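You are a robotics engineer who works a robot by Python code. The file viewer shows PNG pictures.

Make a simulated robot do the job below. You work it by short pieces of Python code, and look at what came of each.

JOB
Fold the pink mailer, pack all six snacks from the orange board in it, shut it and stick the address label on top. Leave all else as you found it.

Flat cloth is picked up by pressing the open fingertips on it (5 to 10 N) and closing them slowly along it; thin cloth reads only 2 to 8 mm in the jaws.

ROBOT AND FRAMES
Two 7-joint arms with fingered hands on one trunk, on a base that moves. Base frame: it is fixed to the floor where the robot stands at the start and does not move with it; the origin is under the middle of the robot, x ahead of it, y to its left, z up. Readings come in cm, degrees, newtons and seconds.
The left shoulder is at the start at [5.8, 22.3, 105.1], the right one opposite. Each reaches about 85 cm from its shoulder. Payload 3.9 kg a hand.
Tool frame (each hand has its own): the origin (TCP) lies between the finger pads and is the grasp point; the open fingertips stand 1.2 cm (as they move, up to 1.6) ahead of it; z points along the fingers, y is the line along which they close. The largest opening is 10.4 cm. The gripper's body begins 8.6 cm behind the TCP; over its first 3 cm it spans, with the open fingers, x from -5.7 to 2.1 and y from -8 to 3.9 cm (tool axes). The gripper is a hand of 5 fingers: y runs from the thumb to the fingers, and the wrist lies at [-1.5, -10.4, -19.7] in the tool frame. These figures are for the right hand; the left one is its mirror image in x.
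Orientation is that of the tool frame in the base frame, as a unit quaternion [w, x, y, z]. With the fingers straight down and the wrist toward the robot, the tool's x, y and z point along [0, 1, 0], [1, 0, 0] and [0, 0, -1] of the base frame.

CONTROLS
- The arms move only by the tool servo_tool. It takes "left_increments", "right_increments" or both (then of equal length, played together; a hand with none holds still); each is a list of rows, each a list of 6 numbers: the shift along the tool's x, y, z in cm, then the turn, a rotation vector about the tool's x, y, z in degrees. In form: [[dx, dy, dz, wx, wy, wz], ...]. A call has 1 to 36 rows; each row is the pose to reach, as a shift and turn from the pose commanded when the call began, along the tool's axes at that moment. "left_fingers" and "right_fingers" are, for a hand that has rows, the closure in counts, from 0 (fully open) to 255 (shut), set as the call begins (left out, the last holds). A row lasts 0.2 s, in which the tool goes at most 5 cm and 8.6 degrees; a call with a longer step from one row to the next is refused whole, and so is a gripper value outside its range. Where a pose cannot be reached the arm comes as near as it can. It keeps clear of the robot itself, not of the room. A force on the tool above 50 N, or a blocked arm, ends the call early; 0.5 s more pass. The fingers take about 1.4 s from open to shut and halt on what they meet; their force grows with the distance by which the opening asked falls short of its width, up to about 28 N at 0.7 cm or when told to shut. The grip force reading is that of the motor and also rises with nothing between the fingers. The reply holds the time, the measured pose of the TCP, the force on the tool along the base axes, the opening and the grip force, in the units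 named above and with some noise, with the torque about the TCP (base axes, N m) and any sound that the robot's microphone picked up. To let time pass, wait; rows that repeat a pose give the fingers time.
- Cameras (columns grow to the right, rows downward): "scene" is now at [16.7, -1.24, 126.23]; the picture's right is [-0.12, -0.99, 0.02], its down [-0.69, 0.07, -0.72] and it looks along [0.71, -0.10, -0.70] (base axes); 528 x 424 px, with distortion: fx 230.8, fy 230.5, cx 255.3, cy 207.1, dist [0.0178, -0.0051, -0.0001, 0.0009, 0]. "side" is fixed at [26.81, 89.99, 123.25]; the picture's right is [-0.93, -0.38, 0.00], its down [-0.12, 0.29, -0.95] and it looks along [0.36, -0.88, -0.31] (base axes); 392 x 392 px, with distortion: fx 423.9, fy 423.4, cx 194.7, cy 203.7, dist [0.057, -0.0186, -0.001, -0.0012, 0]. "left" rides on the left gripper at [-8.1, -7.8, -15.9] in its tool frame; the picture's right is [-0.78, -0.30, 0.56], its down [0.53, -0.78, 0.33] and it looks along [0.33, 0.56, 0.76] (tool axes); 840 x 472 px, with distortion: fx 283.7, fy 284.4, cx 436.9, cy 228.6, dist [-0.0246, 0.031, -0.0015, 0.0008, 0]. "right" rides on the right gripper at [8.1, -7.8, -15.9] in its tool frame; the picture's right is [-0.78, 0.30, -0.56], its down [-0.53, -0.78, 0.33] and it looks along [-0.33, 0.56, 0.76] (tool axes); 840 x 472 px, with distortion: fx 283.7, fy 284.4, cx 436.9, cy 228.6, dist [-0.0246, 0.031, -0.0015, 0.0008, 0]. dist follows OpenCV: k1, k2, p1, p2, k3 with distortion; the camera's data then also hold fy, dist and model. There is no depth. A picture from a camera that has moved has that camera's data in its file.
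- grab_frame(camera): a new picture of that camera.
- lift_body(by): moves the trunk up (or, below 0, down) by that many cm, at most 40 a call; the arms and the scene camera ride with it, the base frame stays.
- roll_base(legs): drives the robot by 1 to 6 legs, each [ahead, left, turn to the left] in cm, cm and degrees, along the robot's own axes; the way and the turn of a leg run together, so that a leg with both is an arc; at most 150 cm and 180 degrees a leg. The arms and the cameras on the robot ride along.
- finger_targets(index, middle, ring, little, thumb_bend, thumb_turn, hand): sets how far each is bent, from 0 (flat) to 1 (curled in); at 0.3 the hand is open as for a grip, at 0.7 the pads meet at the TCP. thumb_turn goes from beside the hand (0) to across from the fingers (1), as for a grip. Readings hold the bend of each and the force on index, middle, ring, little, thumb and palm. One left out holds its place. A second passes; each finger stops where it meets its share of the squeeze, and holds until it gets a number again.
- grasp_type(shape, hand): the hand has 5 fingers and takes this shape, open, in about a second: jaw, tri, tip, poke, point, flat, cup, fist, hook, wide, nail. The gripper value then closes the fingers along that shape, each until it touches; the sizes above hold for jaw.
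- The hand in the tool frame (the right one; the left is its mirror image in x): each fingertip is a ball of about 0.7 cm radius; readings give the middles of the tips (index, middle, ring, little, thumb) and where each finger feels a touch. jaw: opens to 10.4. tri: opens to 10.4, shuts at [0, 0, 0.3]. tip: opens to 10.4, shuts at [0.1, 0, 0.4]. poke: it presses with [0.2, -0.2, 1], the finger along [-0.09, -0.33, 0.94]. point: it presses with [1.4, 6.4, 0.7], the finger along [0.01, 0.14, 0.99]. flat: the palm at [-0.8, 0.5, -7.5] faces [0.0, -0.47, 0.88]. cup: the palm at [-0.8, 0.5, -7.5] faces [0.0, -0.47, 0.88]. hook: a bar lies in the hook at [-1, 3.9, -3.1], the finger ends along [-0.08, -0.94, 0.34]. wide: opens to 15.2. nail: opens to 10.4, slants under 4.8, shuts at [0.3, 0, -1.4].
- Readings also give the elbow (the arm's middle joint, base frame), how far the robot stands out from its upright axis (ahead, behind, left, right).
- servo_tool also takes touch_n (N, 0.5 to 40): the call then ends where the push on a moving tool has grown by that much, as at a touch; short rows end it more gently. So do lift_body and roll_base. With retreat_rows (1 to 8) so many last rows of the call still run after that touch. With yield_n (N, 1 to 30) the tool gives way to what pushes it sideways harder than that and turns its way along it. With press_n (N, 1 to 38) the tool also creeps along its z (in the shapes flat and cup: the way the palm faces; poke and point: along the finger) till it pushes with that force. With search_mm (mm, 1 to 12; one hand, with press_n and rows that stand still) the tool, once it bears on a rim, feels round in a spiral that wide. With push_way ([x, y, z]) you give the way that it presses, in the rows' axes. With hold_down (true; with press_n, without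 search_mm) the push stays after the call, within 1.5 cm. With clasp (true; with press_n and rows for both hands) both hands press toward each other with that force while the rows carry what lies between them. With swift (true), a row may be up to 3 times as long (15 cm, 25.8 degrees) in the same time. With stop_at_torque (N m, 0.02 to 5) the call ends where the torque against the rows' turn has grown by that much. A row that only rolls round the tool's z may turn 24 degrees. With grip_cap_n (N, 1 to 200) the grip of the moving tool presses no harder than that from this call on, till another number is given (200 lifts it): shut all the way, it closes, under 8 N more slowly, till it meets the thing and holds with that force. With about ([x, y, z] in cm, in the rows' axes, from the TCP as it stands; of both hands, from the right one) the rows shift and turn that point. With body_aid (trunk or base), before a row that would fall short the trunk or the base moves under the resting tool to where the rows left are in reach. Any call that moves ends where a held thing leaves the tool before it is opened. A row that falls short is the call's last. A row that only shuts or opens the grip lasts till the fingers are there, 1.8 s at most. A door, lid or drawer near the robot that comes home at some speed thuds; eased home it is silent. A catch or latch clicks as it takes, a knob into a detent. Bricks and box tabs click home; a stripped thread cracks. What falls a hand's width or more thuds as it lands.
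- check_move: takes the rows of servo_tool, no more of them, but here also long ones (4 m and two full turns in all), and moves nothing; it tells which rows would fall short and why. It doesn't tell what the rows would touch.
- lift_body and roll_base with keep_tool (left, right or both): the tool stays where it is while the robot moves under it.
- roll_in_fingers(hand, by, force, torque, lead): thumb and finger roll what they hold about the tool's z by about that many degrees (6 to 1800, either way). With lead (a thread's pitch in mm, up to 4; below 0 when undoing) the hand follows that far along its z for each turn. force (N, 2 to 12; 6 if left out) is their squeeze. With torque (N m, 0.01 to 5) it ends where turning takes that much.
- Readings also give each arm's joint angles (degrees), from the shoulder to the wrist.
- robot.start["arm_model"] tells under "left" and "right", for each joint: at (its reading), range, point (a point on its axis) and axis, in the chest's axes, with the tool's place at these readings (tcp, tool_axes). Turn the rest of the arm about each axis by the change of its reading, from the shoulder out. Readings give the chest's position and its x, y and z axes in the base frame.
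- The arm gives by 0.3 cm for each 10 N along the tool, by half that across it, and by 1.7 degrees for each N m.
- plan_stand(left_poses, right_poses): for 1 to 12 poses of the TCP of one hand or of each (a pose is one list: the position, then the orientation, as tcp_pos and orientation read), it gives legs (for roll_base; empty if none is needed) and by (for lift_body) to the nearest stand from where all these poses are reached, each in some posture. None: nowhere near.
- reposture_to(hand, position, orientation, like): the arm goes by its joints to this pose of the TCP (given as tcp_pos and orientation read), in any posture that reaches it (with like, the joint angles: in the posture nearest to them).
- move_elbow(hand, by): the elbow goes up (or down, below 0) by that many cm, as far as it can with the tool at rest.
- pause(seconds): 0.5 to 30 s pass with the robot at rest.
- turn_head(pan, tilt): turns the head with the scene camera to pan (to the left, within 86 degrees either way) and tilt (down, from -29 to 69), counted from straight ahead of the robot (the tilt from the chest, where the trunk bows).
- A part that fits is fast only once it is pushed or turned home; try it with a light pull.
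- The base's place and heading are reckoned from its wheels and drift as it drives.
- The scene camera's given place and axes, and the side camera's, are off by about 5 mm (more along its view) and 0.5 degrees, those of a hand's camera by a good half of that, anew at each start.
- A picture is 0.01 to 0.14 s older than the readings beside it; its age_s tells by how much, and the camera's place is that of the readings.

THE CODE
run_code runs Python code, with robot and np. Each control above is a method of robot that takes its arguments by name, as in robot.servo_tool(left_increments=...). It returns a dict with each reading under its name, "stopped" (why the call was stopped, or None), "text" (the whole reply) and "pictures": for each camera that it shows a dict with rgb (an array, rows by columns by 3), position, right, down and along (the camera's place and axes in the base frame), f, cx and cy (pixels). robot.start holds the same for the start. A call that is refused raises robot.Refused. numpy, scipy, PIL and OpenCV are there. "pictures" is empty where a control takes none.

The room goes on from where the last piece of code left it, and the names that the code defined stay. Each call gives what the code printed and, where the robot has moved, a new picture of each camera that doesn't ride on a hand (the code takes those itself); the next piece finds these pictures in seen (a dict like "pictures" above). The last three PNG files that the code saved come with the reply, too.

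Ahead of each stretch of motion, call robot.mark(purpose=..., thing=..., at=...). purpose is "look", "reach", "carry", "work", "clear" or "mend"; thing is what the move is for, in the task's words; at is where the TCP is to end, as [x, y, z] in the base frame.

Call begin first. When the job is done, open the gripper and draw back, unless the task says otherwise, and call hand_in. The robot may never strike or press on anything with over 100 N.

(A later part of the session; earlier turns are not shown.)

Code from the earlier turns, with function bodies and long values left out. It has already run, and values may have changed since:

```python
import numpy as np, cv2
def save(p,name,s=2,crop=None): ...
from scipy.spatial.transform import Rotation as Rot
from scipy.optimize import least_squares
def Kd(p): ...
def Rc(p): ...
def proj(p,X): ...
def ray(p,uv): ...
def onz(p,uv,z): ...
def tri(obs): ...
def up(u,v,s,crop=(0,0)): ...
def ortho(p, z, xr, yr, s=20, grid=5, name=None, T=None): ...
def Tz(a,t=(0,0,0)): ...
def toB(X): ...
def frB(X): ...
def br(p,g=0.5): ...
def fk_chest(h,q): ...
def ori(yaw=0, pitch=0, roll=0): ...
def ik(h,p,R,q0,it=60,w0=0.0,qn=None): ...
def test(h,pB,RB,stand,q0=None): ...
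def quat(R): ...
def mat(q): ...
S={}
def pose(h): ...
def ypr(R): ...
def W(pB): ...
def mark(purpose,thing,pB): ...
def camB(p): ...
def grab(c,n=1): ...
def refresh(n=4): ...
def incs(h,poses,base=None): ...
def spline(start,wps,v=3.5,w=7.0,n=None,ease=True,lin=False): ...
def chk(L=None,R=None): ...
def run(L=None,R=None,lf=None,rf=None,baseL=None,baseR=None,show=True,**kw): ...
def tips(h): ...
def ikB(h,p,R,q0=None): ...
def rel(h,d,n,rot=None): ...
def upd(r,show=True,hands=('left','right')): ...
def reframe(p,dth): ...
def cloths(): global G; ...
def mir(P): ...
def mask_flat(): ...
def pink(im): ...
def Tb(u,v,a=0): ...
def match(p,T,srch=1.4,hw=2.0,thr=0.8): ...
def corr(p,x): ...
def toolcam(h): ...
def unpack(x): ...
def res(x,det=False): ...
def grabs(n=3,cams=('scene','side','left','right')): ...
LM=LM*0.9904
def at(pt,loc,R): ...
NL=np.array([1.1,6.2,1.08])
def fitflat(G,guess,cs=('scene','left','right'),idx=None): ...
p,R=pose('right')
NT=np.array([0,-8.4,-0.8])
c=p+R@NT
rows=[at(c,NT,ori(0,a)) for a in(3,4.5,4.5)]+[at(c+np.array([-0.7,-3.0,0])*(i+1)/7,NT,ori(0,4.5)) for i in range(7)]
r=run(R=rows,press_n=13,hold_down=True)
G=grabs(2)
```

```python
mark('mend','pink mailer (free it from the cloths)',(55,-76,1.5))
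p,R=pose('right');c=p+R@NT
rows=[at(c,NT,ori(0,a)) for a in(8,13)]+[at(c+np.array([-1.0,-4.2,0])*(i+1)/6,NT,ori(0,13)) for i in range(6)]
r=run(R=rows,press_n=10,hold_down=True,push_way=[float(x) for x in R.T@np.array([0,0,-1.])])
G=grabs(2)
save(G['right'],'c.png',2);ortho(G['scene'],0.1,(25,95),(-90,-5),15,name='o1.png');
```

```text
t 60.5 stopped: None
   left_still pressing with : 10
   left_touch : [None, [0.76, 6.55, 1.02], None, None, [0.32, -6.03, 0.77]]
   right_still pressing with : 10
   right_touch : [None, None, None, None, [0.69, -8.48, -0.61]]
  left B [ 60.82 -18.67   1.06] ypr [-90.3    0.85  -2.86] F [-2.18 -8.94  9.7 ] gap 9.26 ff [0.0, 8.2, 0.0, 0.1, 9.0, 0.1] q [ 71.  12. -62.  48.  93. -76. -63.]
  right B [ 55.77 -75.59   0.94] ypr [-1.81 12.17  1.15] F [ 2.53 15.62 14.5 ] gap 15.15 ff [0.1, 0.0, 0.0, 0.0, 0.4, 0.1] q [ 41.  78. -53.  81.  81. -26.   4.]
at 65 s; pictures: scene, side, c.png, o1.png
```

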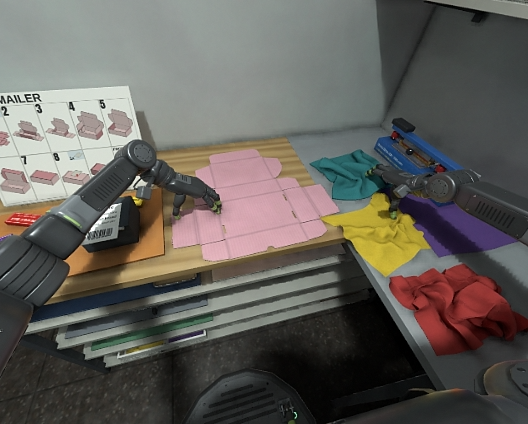

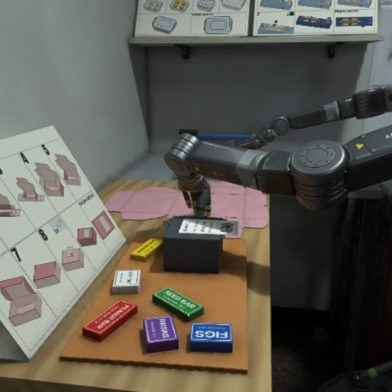

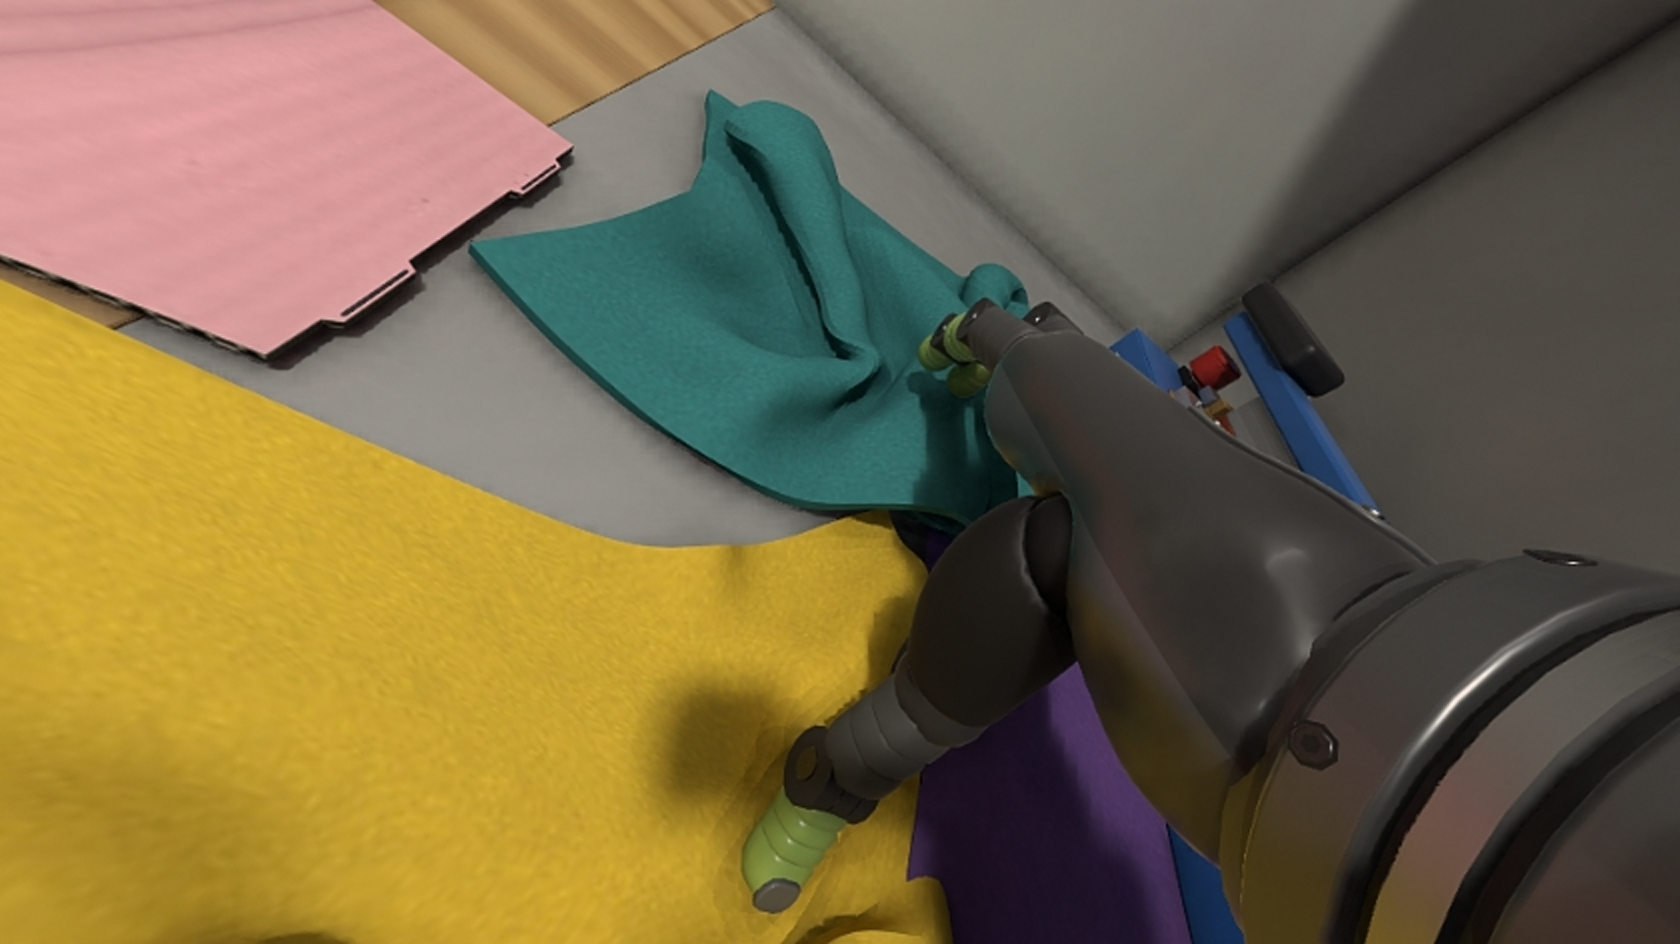

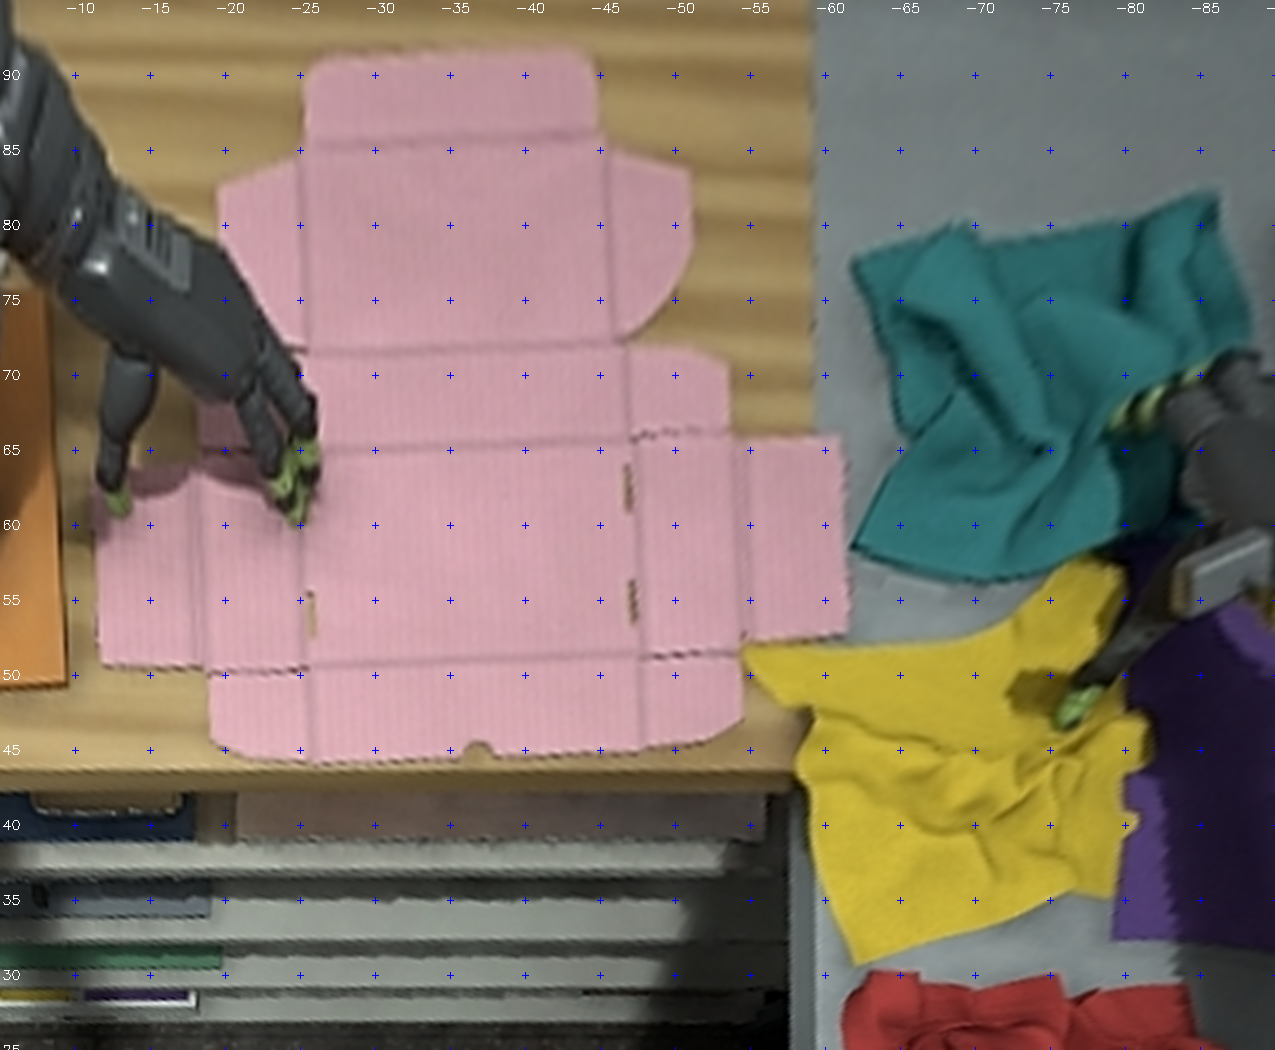

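```python
G=grabs(5,('scene','left','side'))
for c in('left','scene','side'): print(c,proj(G[c],[52,-54,0.2]))
save(G['left'],'a.png',2)
u,v=proj(G['scene'],[52,-54,0.2])[0].astype(int)
save(G['scene'],'b.png',20,(u-30,v-22,u+30,v+22))
u,v=proj(G['side'],[52,-54,0.2])[0].astype(int)
save(G['side'],'c.png',16,(u-40,v-22,u+40,v+22))
```

```text
left [[420.2   14.22]]
scene [[318.36 216.99]]
side [[244.99 186.89]]
at 73 s; pictures: a.png, b.png, c.png
```

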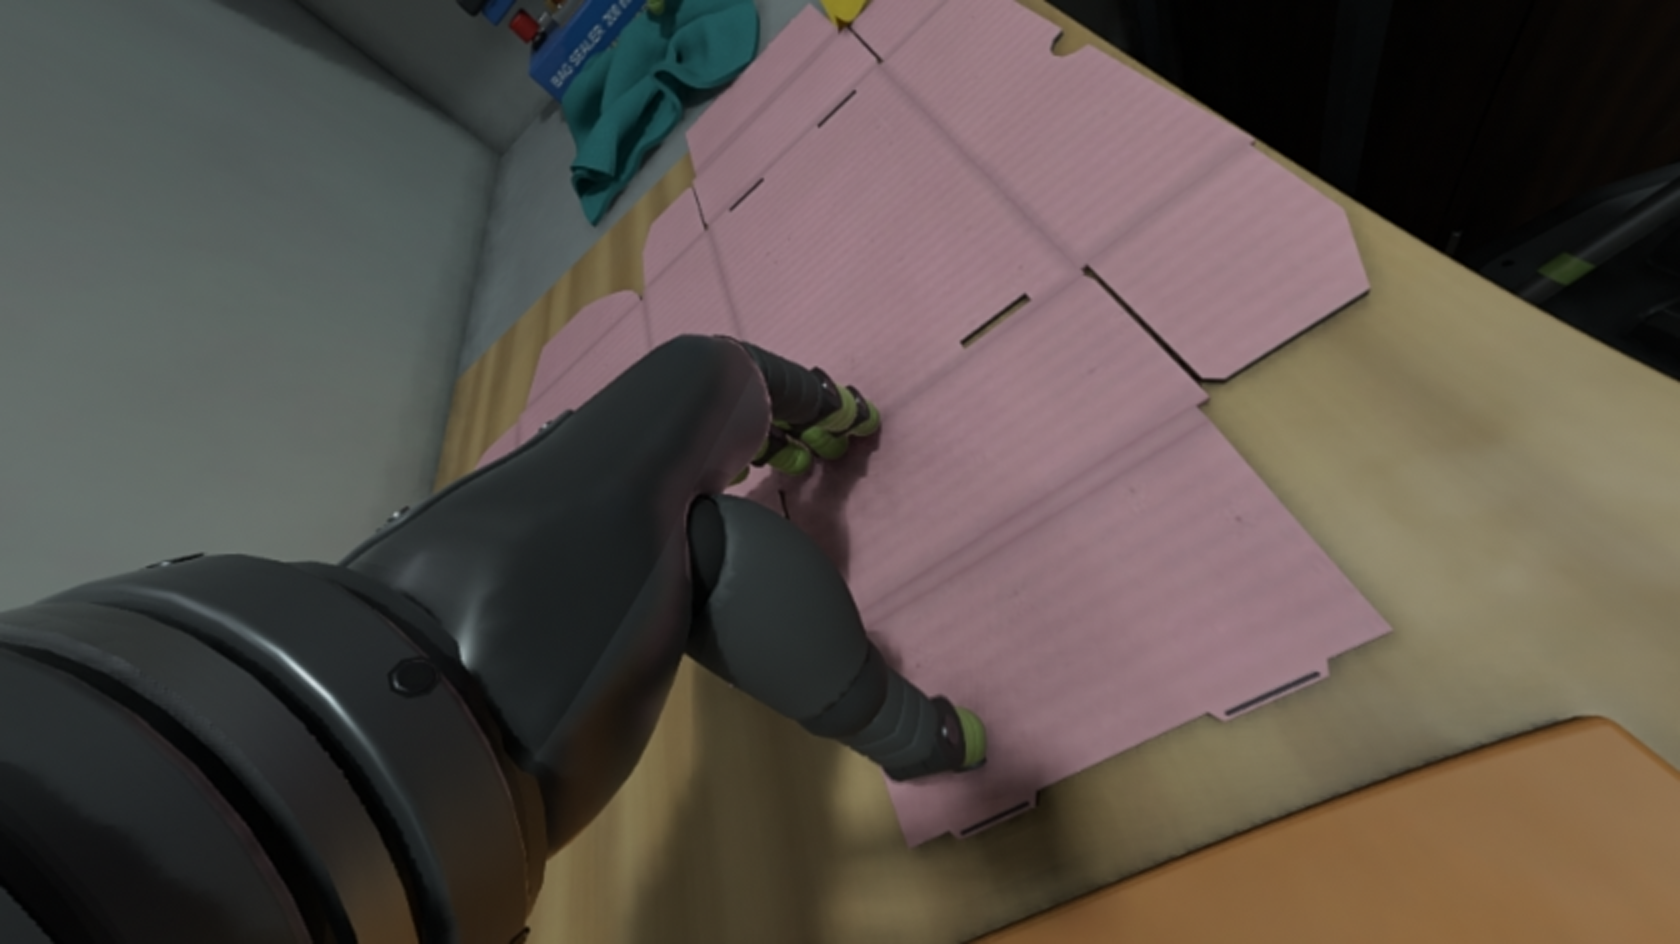

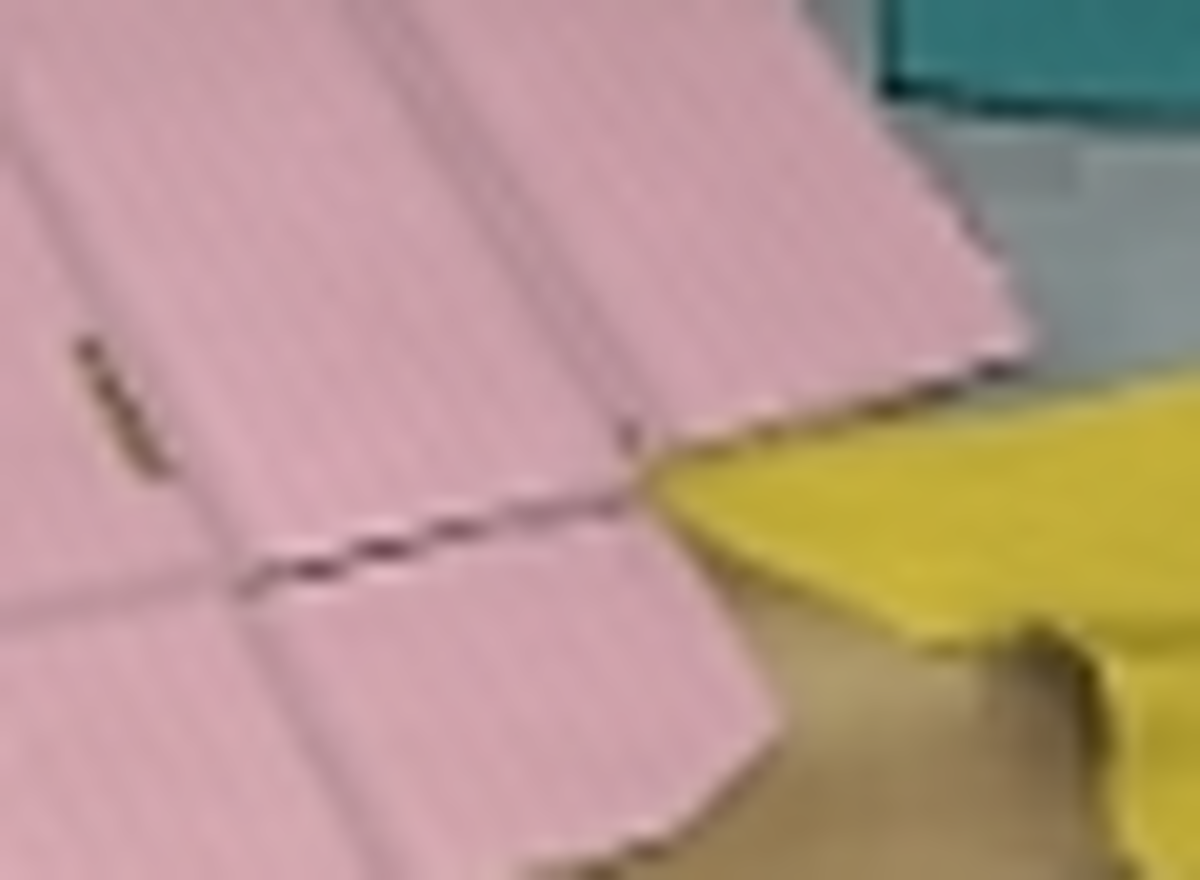

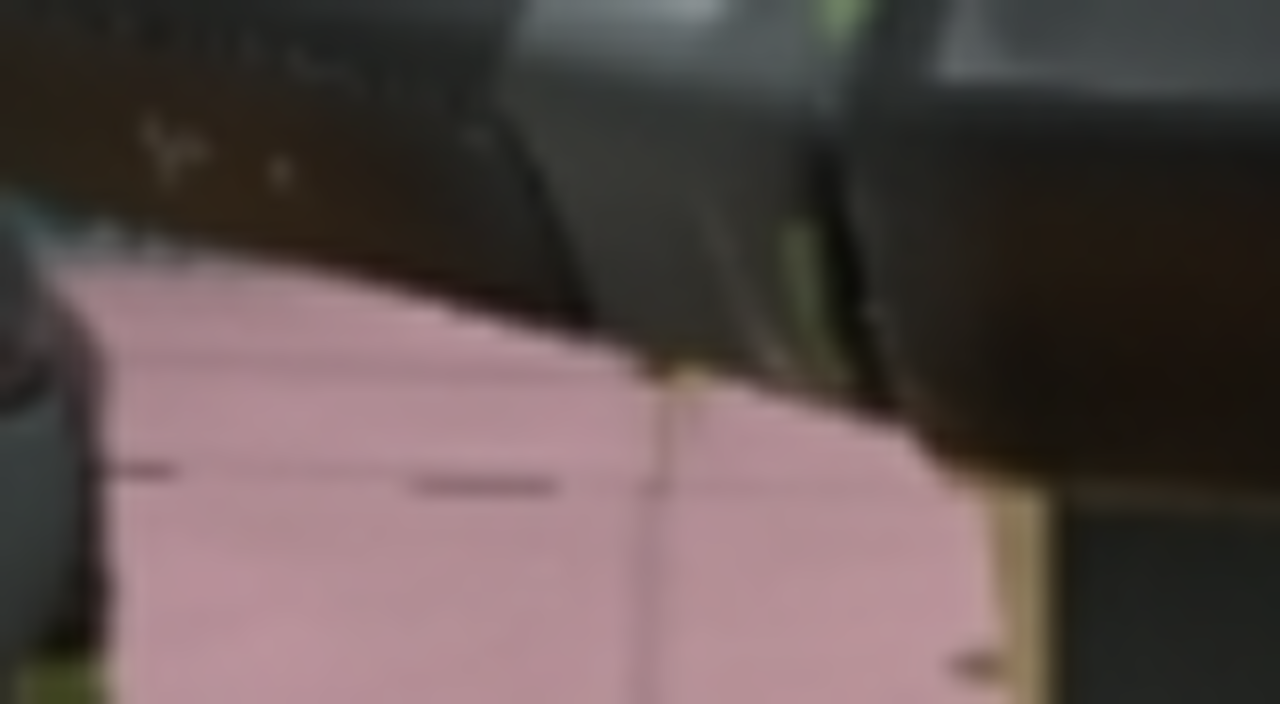

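```python
mark('mend','pink mailer (free it from the cloths)',(52.5,-55,5))
p,R=pose('right')
wp=[(p+[0.3,1.3,-0.2],R),(p+[0.4,2.0,2.5],R),((54,-66,6),ori(8,5)),((52.7,-54.8,6),ori(15,0))]
r=run(R=spline((p,R),wp,v=2.5))
r=robot.grasp_type(shape='jaw',hand='right');upd(r,False)
G=grabs(2,('scene','right'))
save(G['right'],'c.png',2);ortho(G['scene'],0.1,(25,95),(-90,-5),15,name='o1.png');ortho(G['right'],0.1,(42,66),(-68,-44),45,grid=1,name='o2.png');
print(S['left_force'])
```

```text
t 76.2 stopped: None
   left_still pressing with : 10
   left_touch : [None, [1.46, 5.87, 1.07], None, None, [0.47, -5.91, 0.89]]
  left B [ 61.15 -18.12   1.07] ypr [-90.07   1.1   -2.65] F [-0.75  4.47 10.7 ] gap 9.22 ff [0.1, 8.5, 0.0, 0.0, 4.3, 0.1] q [ 71.  12. -61.  48.  94. -76. -63.]
  right B [ 51.47 -55.29   4.93] ypr [17.28  0.71 -1.44] F [ 0.27 -0.16 -0.1 ] gap 15.2 ff [0.1, 0.1, 0.0, 0.0, 0.0, 0.1] q [ 48.  72. -50. 110.  64. -55.  19.]
[0.6, 3.6, 9.7]
at 79 s; pictures: scene, side, c.png, o1.png, o2.png
```

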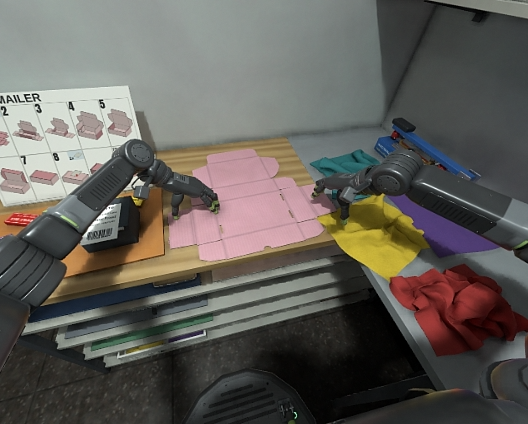

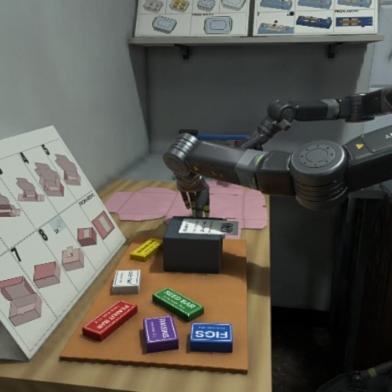

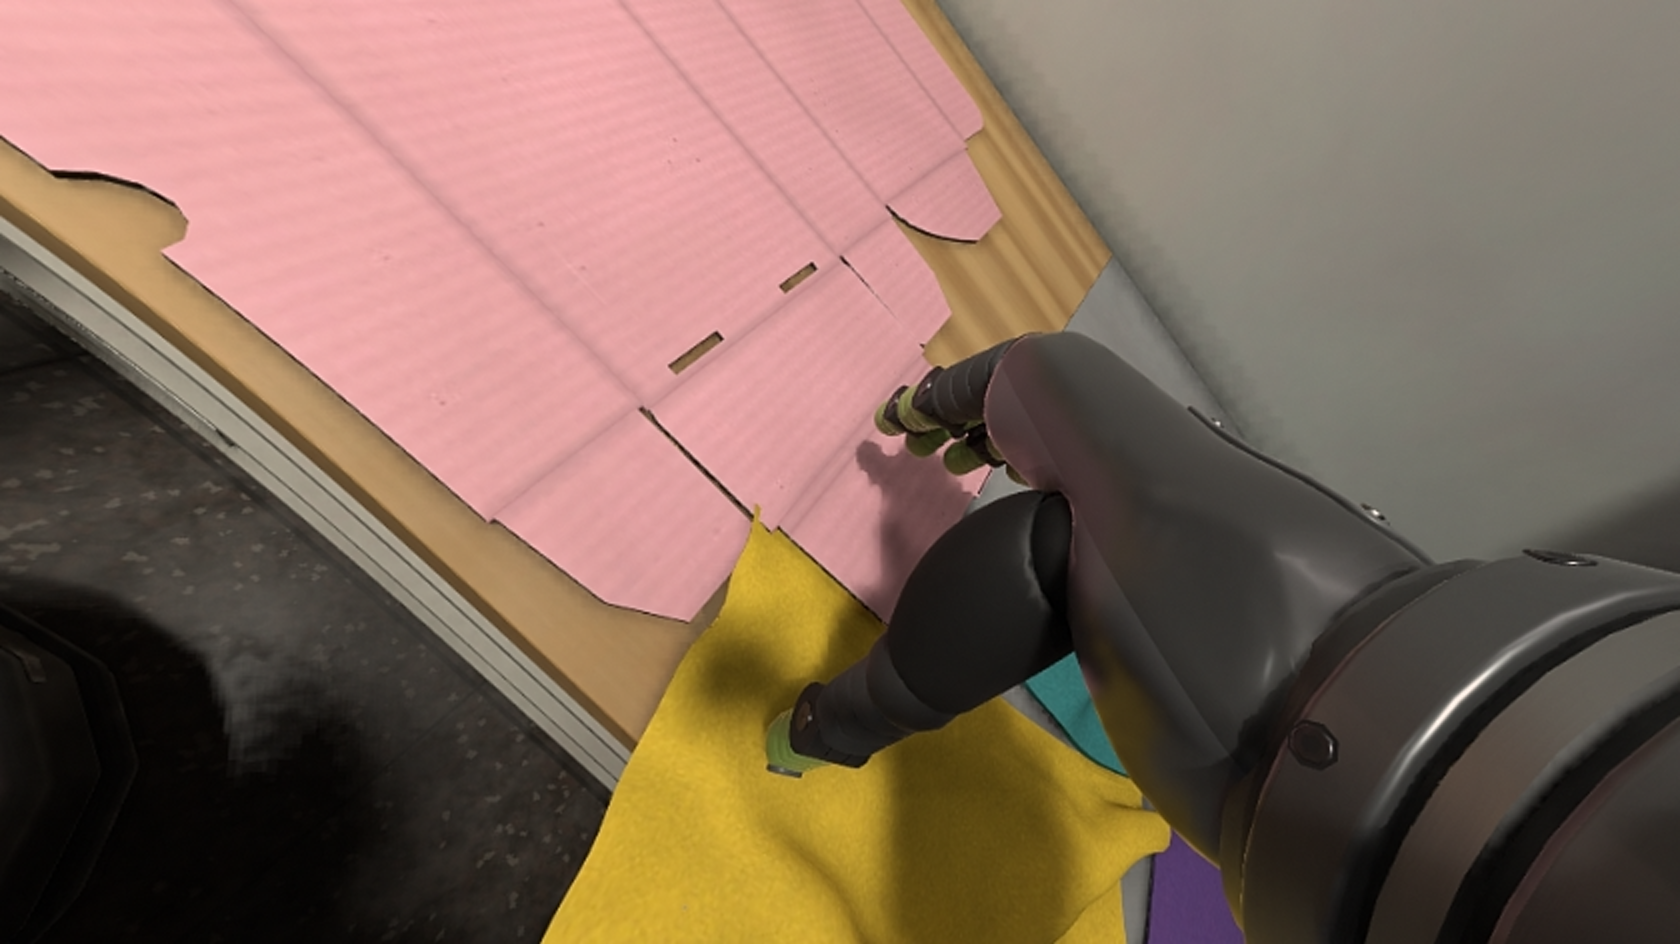

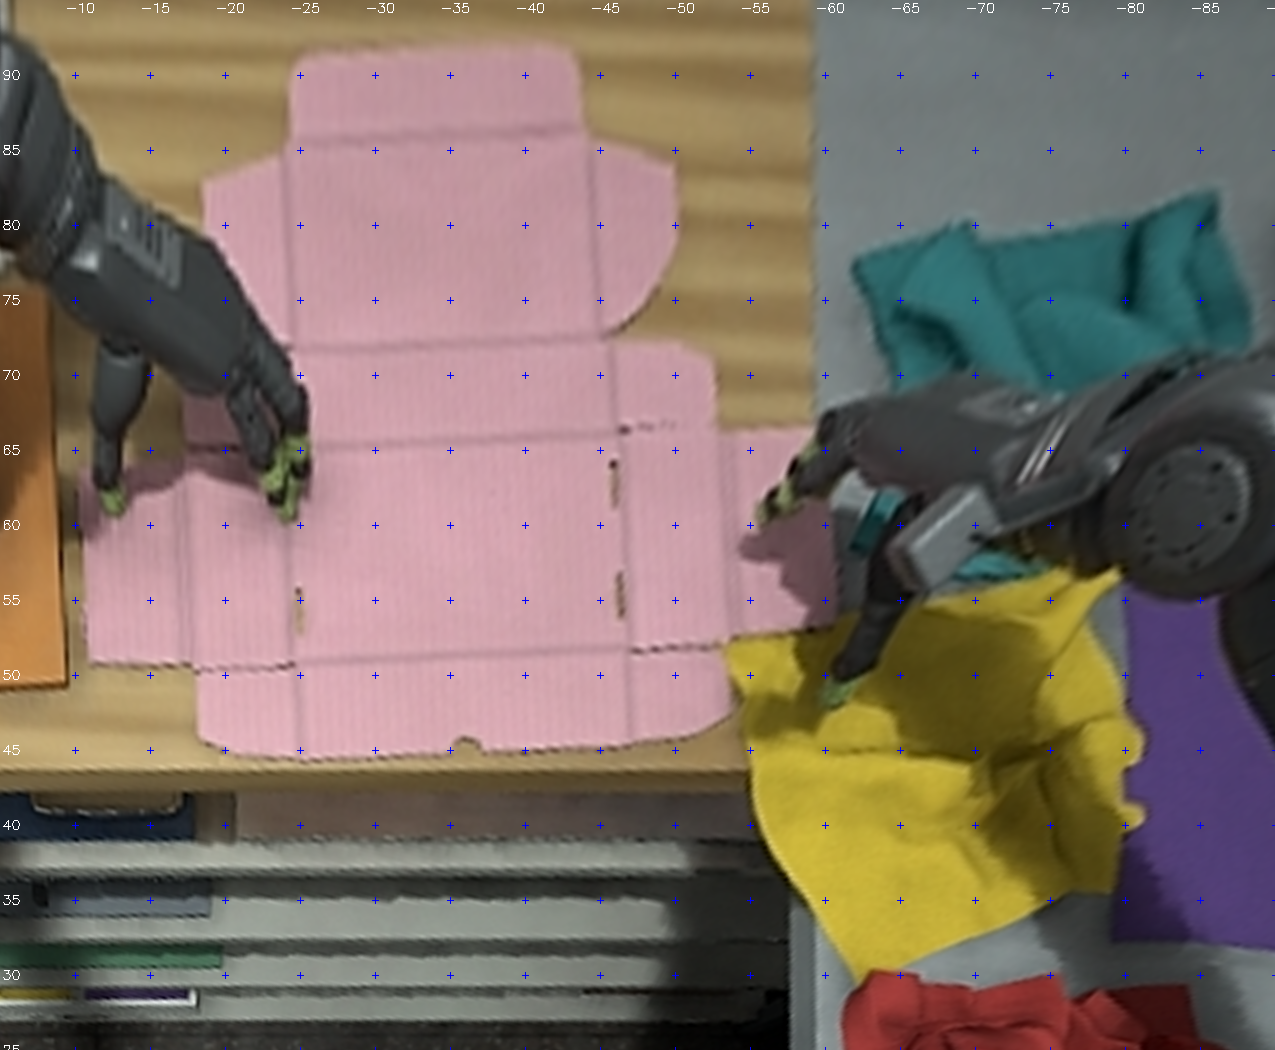

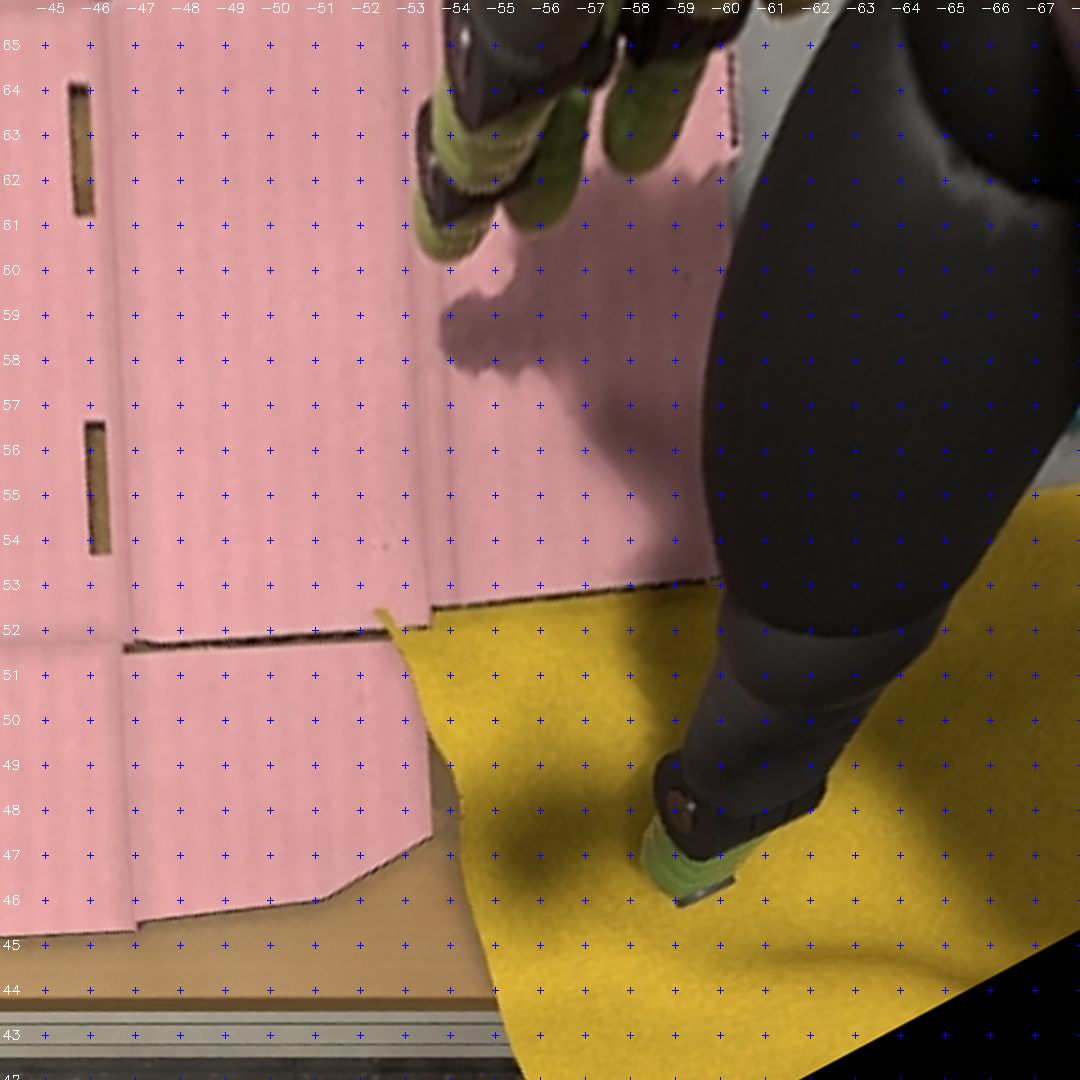

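```python
mark('mend','pink mailer (free it from the cloths)',(52,-55,1.4))
RR=ori(6,1)
r=run(R=spline(pose('right'),[((53.8,-55.0,3.0),RR)],n=5),rf=125);print(r['right_fingertips']);print(tips('right'))
r=run(R=spline(pose('right'),[((53.8,-55.0,0.8),RR)],v=0.4,ease=False),touch_n=4);print(tips('right'))
p,R=pose('right')
r=run(R=[(p,R)]*3,press_n=16,hold_down=True);print(r['right_moment']);print(tips('right'))
G=grabs(1,('right',));save(G['right'],'c.png',2)
```

```text
t 81.6 stopped: None
   left_still pressing with : 10
   left_touch : [None, [1.25, 6.08, 0.88], None, None, [0.24, -6.02, 0.84]]
  left B [ 60.92 -18.44   1.03] ypr [-90.18   0.73  -2.84] F [-1.49 -0.7   9.7 ] gap 9.5 ff [0.0, 1.8, 0.0, 0.0, 7.7, 0.0] q [ 71.  12. -62.  48.  93. -76. -63.]
  right B [ 53.84 -55.08   2.88] ypr [5.53 0.83 0.03] F [0.28 0.35 0.1 ] gap 5.28 ff [0.0, 0.1, 0.1, 0.0, 0.1, 0.1] q [ 49.  67. -53. 107.  54. -58.  34.]
[[0.58, 3.37, 0.47], [-1.09, 3.44, 0.43], [-2.65, 3.53, 0.01], [-4.32, 3.6, -1.29], [0.03, -3.42, 0.28]]
[[ 57.15 -54.18   2.46]
 [ 57.38 -55.84   2.5 ]
 [ 57.61 -57.38   2.92]
 [ 57.82 -59.04   4.22]
 [ 50.44 -55.38   2.55]]
t 83.8 stopped: stopped in row 6 (right hand): the force on the tool changed by as much as was asked; the commanded pose now lies on the row's line, as far along as the tool got
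   left_still pressing with : 10
   left_touch : [None, [1.22, 5.93, 0.93], None, None, [0.35, -5.98, 0.87]]
   right_touch : [None, [-0.7, 3.29, 1.28], None, None, None]
  left B [ 60.87 -18.47   1.02] ypr [-90.18   0.73  -2.84] F [-2.22 -1.25  9.8 ] gap 9.5 ff [0.1, 2.4, 0.1, 0.0, 7.4, 0.0] q [ 71.  12. -62.  48.  93. -76. -63.]
  right B [ 53.78 -54.97   1.37] ypr [6.36 1.27 0.2 ] F [-0.79 -0.34  1.6 ] gap 5.29 ff [0.2, 0.5, 0.0, 0.0, 0.1, 0.1] q [ 47.  67. -53. 106.  52. -56.  34.]
[[ 57.06 -54.01   1.02]
 [ 57.33 -55.67   1.01]
 [ 57.59 -57.21   1.43]
 [ 57.81 -58.87   2.72]
 [ 50.39 -55.31   1.01]]
t 85.0 stopped: None
   left_mean force : [0.42, -0.83, 9.31]
   left_still pressing with : 10
   left_touch : [None, [1.2, 5.89, 0.95], None, None, [0.0, -6.08, 0.85]]
   right_mean force : [-0.51, -0.53, 9.1]
   right_still pressing with : 16
   right_touch : [[1.04, 3.38, 1.16], [-0.89, 3.13, 1.06], None, None, None]
  left B [ 60.82 -18.25   1.02] ypr [-89.95   0.86  -2.63] F [ 1.29 -1.1   9.8 ] gap 9.52 ff [0.0, 2.3, 0.0, 0.0, 6.9, 0.0] q [ 71.  12. -62.  48.  93. -76. -63.]
  right B [ 53.89 -54.99   1.27] ypr [6.2  2.41 0.18] F [-1.36 -0.11 12.8 ] gap 5.25 ff [10.4, 2.5, 0.0, 0.1, 0.0, 0.0] q [ 46.  67. -53. 106.  51. -54.  35.]
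[0.2, -0.36, -0.03]
[[ 57.05 -54.03   1.11]
 [ 57.21 -55.74   1.12]
 [ 57.68 -57.25   1.4 ]
 [ 57.88 -58.91   2.7 ]
 [ 50.5  -55.33   0.85]]
at 86 s; pictures: scene, side, c.png
```

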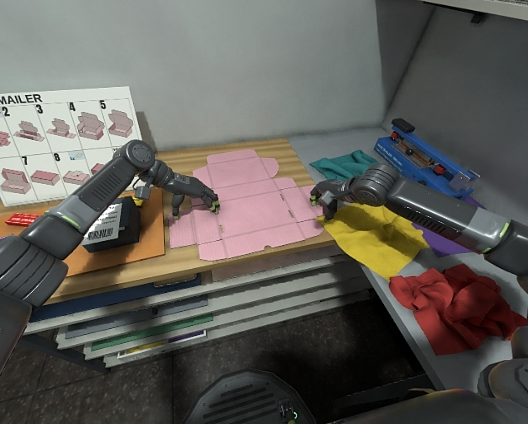

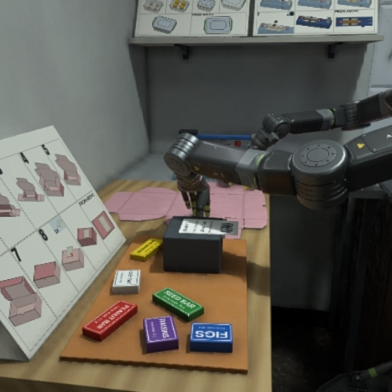

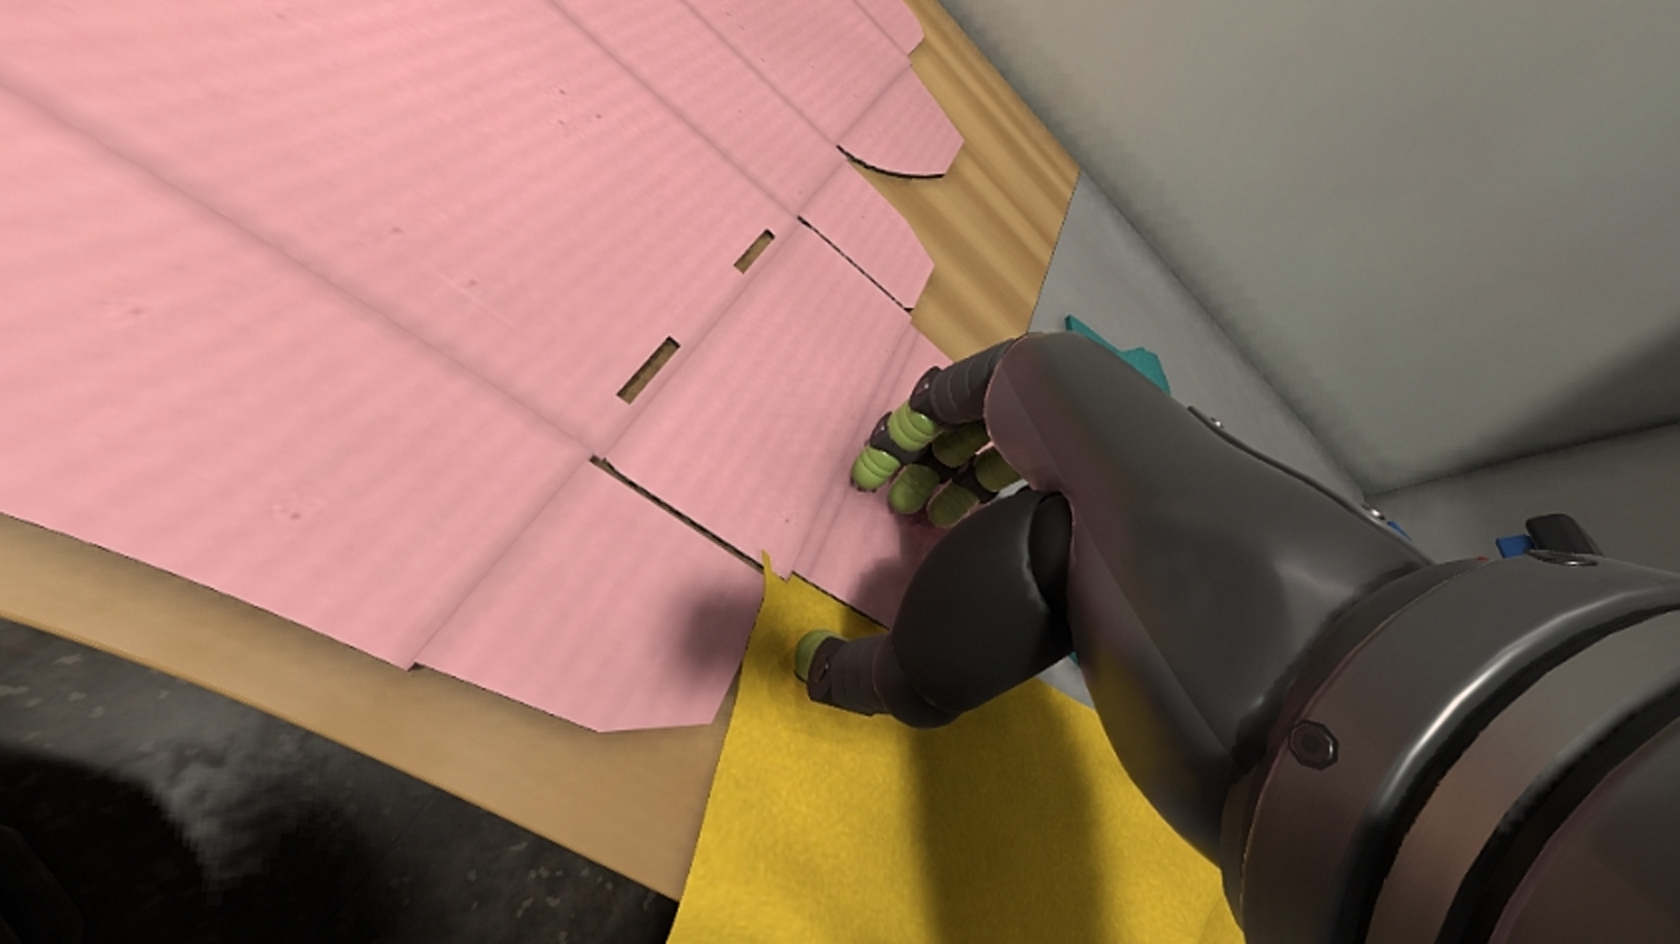

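```python
def pitchrel(h,da,d=(0,0,0),loc=(0,0,0)):
    p,R=pose(h);R2=R@Rot.from_euler('x',-da,degrees=True).as_matrix();c=p+R@np.array(loc,float)
    return at(c+np.array(d,float),loc,R2)
print(ypr(pitchrel('right',3)[1]))
r=run(R=[pitchrel('right',3.2,loc=(0,0,1))]*3,press_n=16,hold_down=True);print(r['right_moment'])
rows=[pitchrel('right',-1.6*(i+1)/6,np.array([-1.4,0,0])*(i+1)/6,(0,0,1)) for i in range(6)]
r=run(R=rows,rf=0,press_n=16,hold_down=True);print(r['right_moment']);print(tips('right'))
G=grabs(1,('right','scene'));save(G['right'],'c.png',2);ortho(G['scene'],0.1,(25,95),(-90,-5),15,name='o1.png');
```

```text
[6.2  5.41 0.18]
t 88.8 stopped: None
   left_mean force : [1.55, -0.62, 8.92]
   left_still pressing with : 10
   left_touch : [None, [1.13, 5.9, 0.88], None, None, [0.42, -6.05, 0.8]]
   right_mean force : [-0.69, -0.32, 16.88]
   right_still pressing with : 16
  left B [ 60.83 -18.23   0.97] ypr [-90.07   0.88  -2.52] F [ 2.01 -1.57 10.5 ] gap 9.28 ff [0.0, 3.2, 0.0, 0.1, 6.6, 0.0] q [ 71.  12. -62.  48.  93. -76. -63.]
  right B [ 53.77 -54.84   1.23] ypr [6.21 4.   0.33] F [-0.4  -0.42 16.9 ] gap 5.44 ff [0.1, 0.0, 0.0, 0.0, 0.0, 0.1] q [ 45.  68. -52. 107.  49. -52.  36.]
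[-0.21, 0.59, -0.01]
t 90.9 stopped: None
   left_still pressing with : 10
   left_touch : [None, [1.14, 5.9, 1.08], None, None, [0.42, -6.07, 0.76]]
   right_still pressing with : 16
   right_touch : [None, [-0.9, 6.72, 1.0], None, None, [-0.13, -6.39, 0.67]]
  left B [ 60.82 -18.21   0.98] ypr [-90.07   0.88  -2.52] F [ 1.29 -1.1   9.8 ] gap 9.26 ff [0.1, 2.9, 0.0, 0.1, 6.5, 0.0] q [ 71.  12. -62.  48.  93. -76. -63.]
  right B [ 52.44 -54.97   0.82] ypr [ 6.19  2.86 -0.06] F [-3.09  1.3  18.  ] gap 10.38 ff [0.0, 3.8, 0.0, 0.0, 0.6, 0.1] q [ 44.  69. -53. 109.  49. -53.  38.]
[-0.25, 0.56, -0.1]
[[ 58.19 -53.68   0.8 ]
 [ 58.96 -55.46   0.85]
 [ 58.69 -57.09   1.03]
 [ 58.52 -58.63   2.96]
 [ 46.16 -55.76   0.46]]
at 92 s; pictures: scene, side, c.png, o1.png
```

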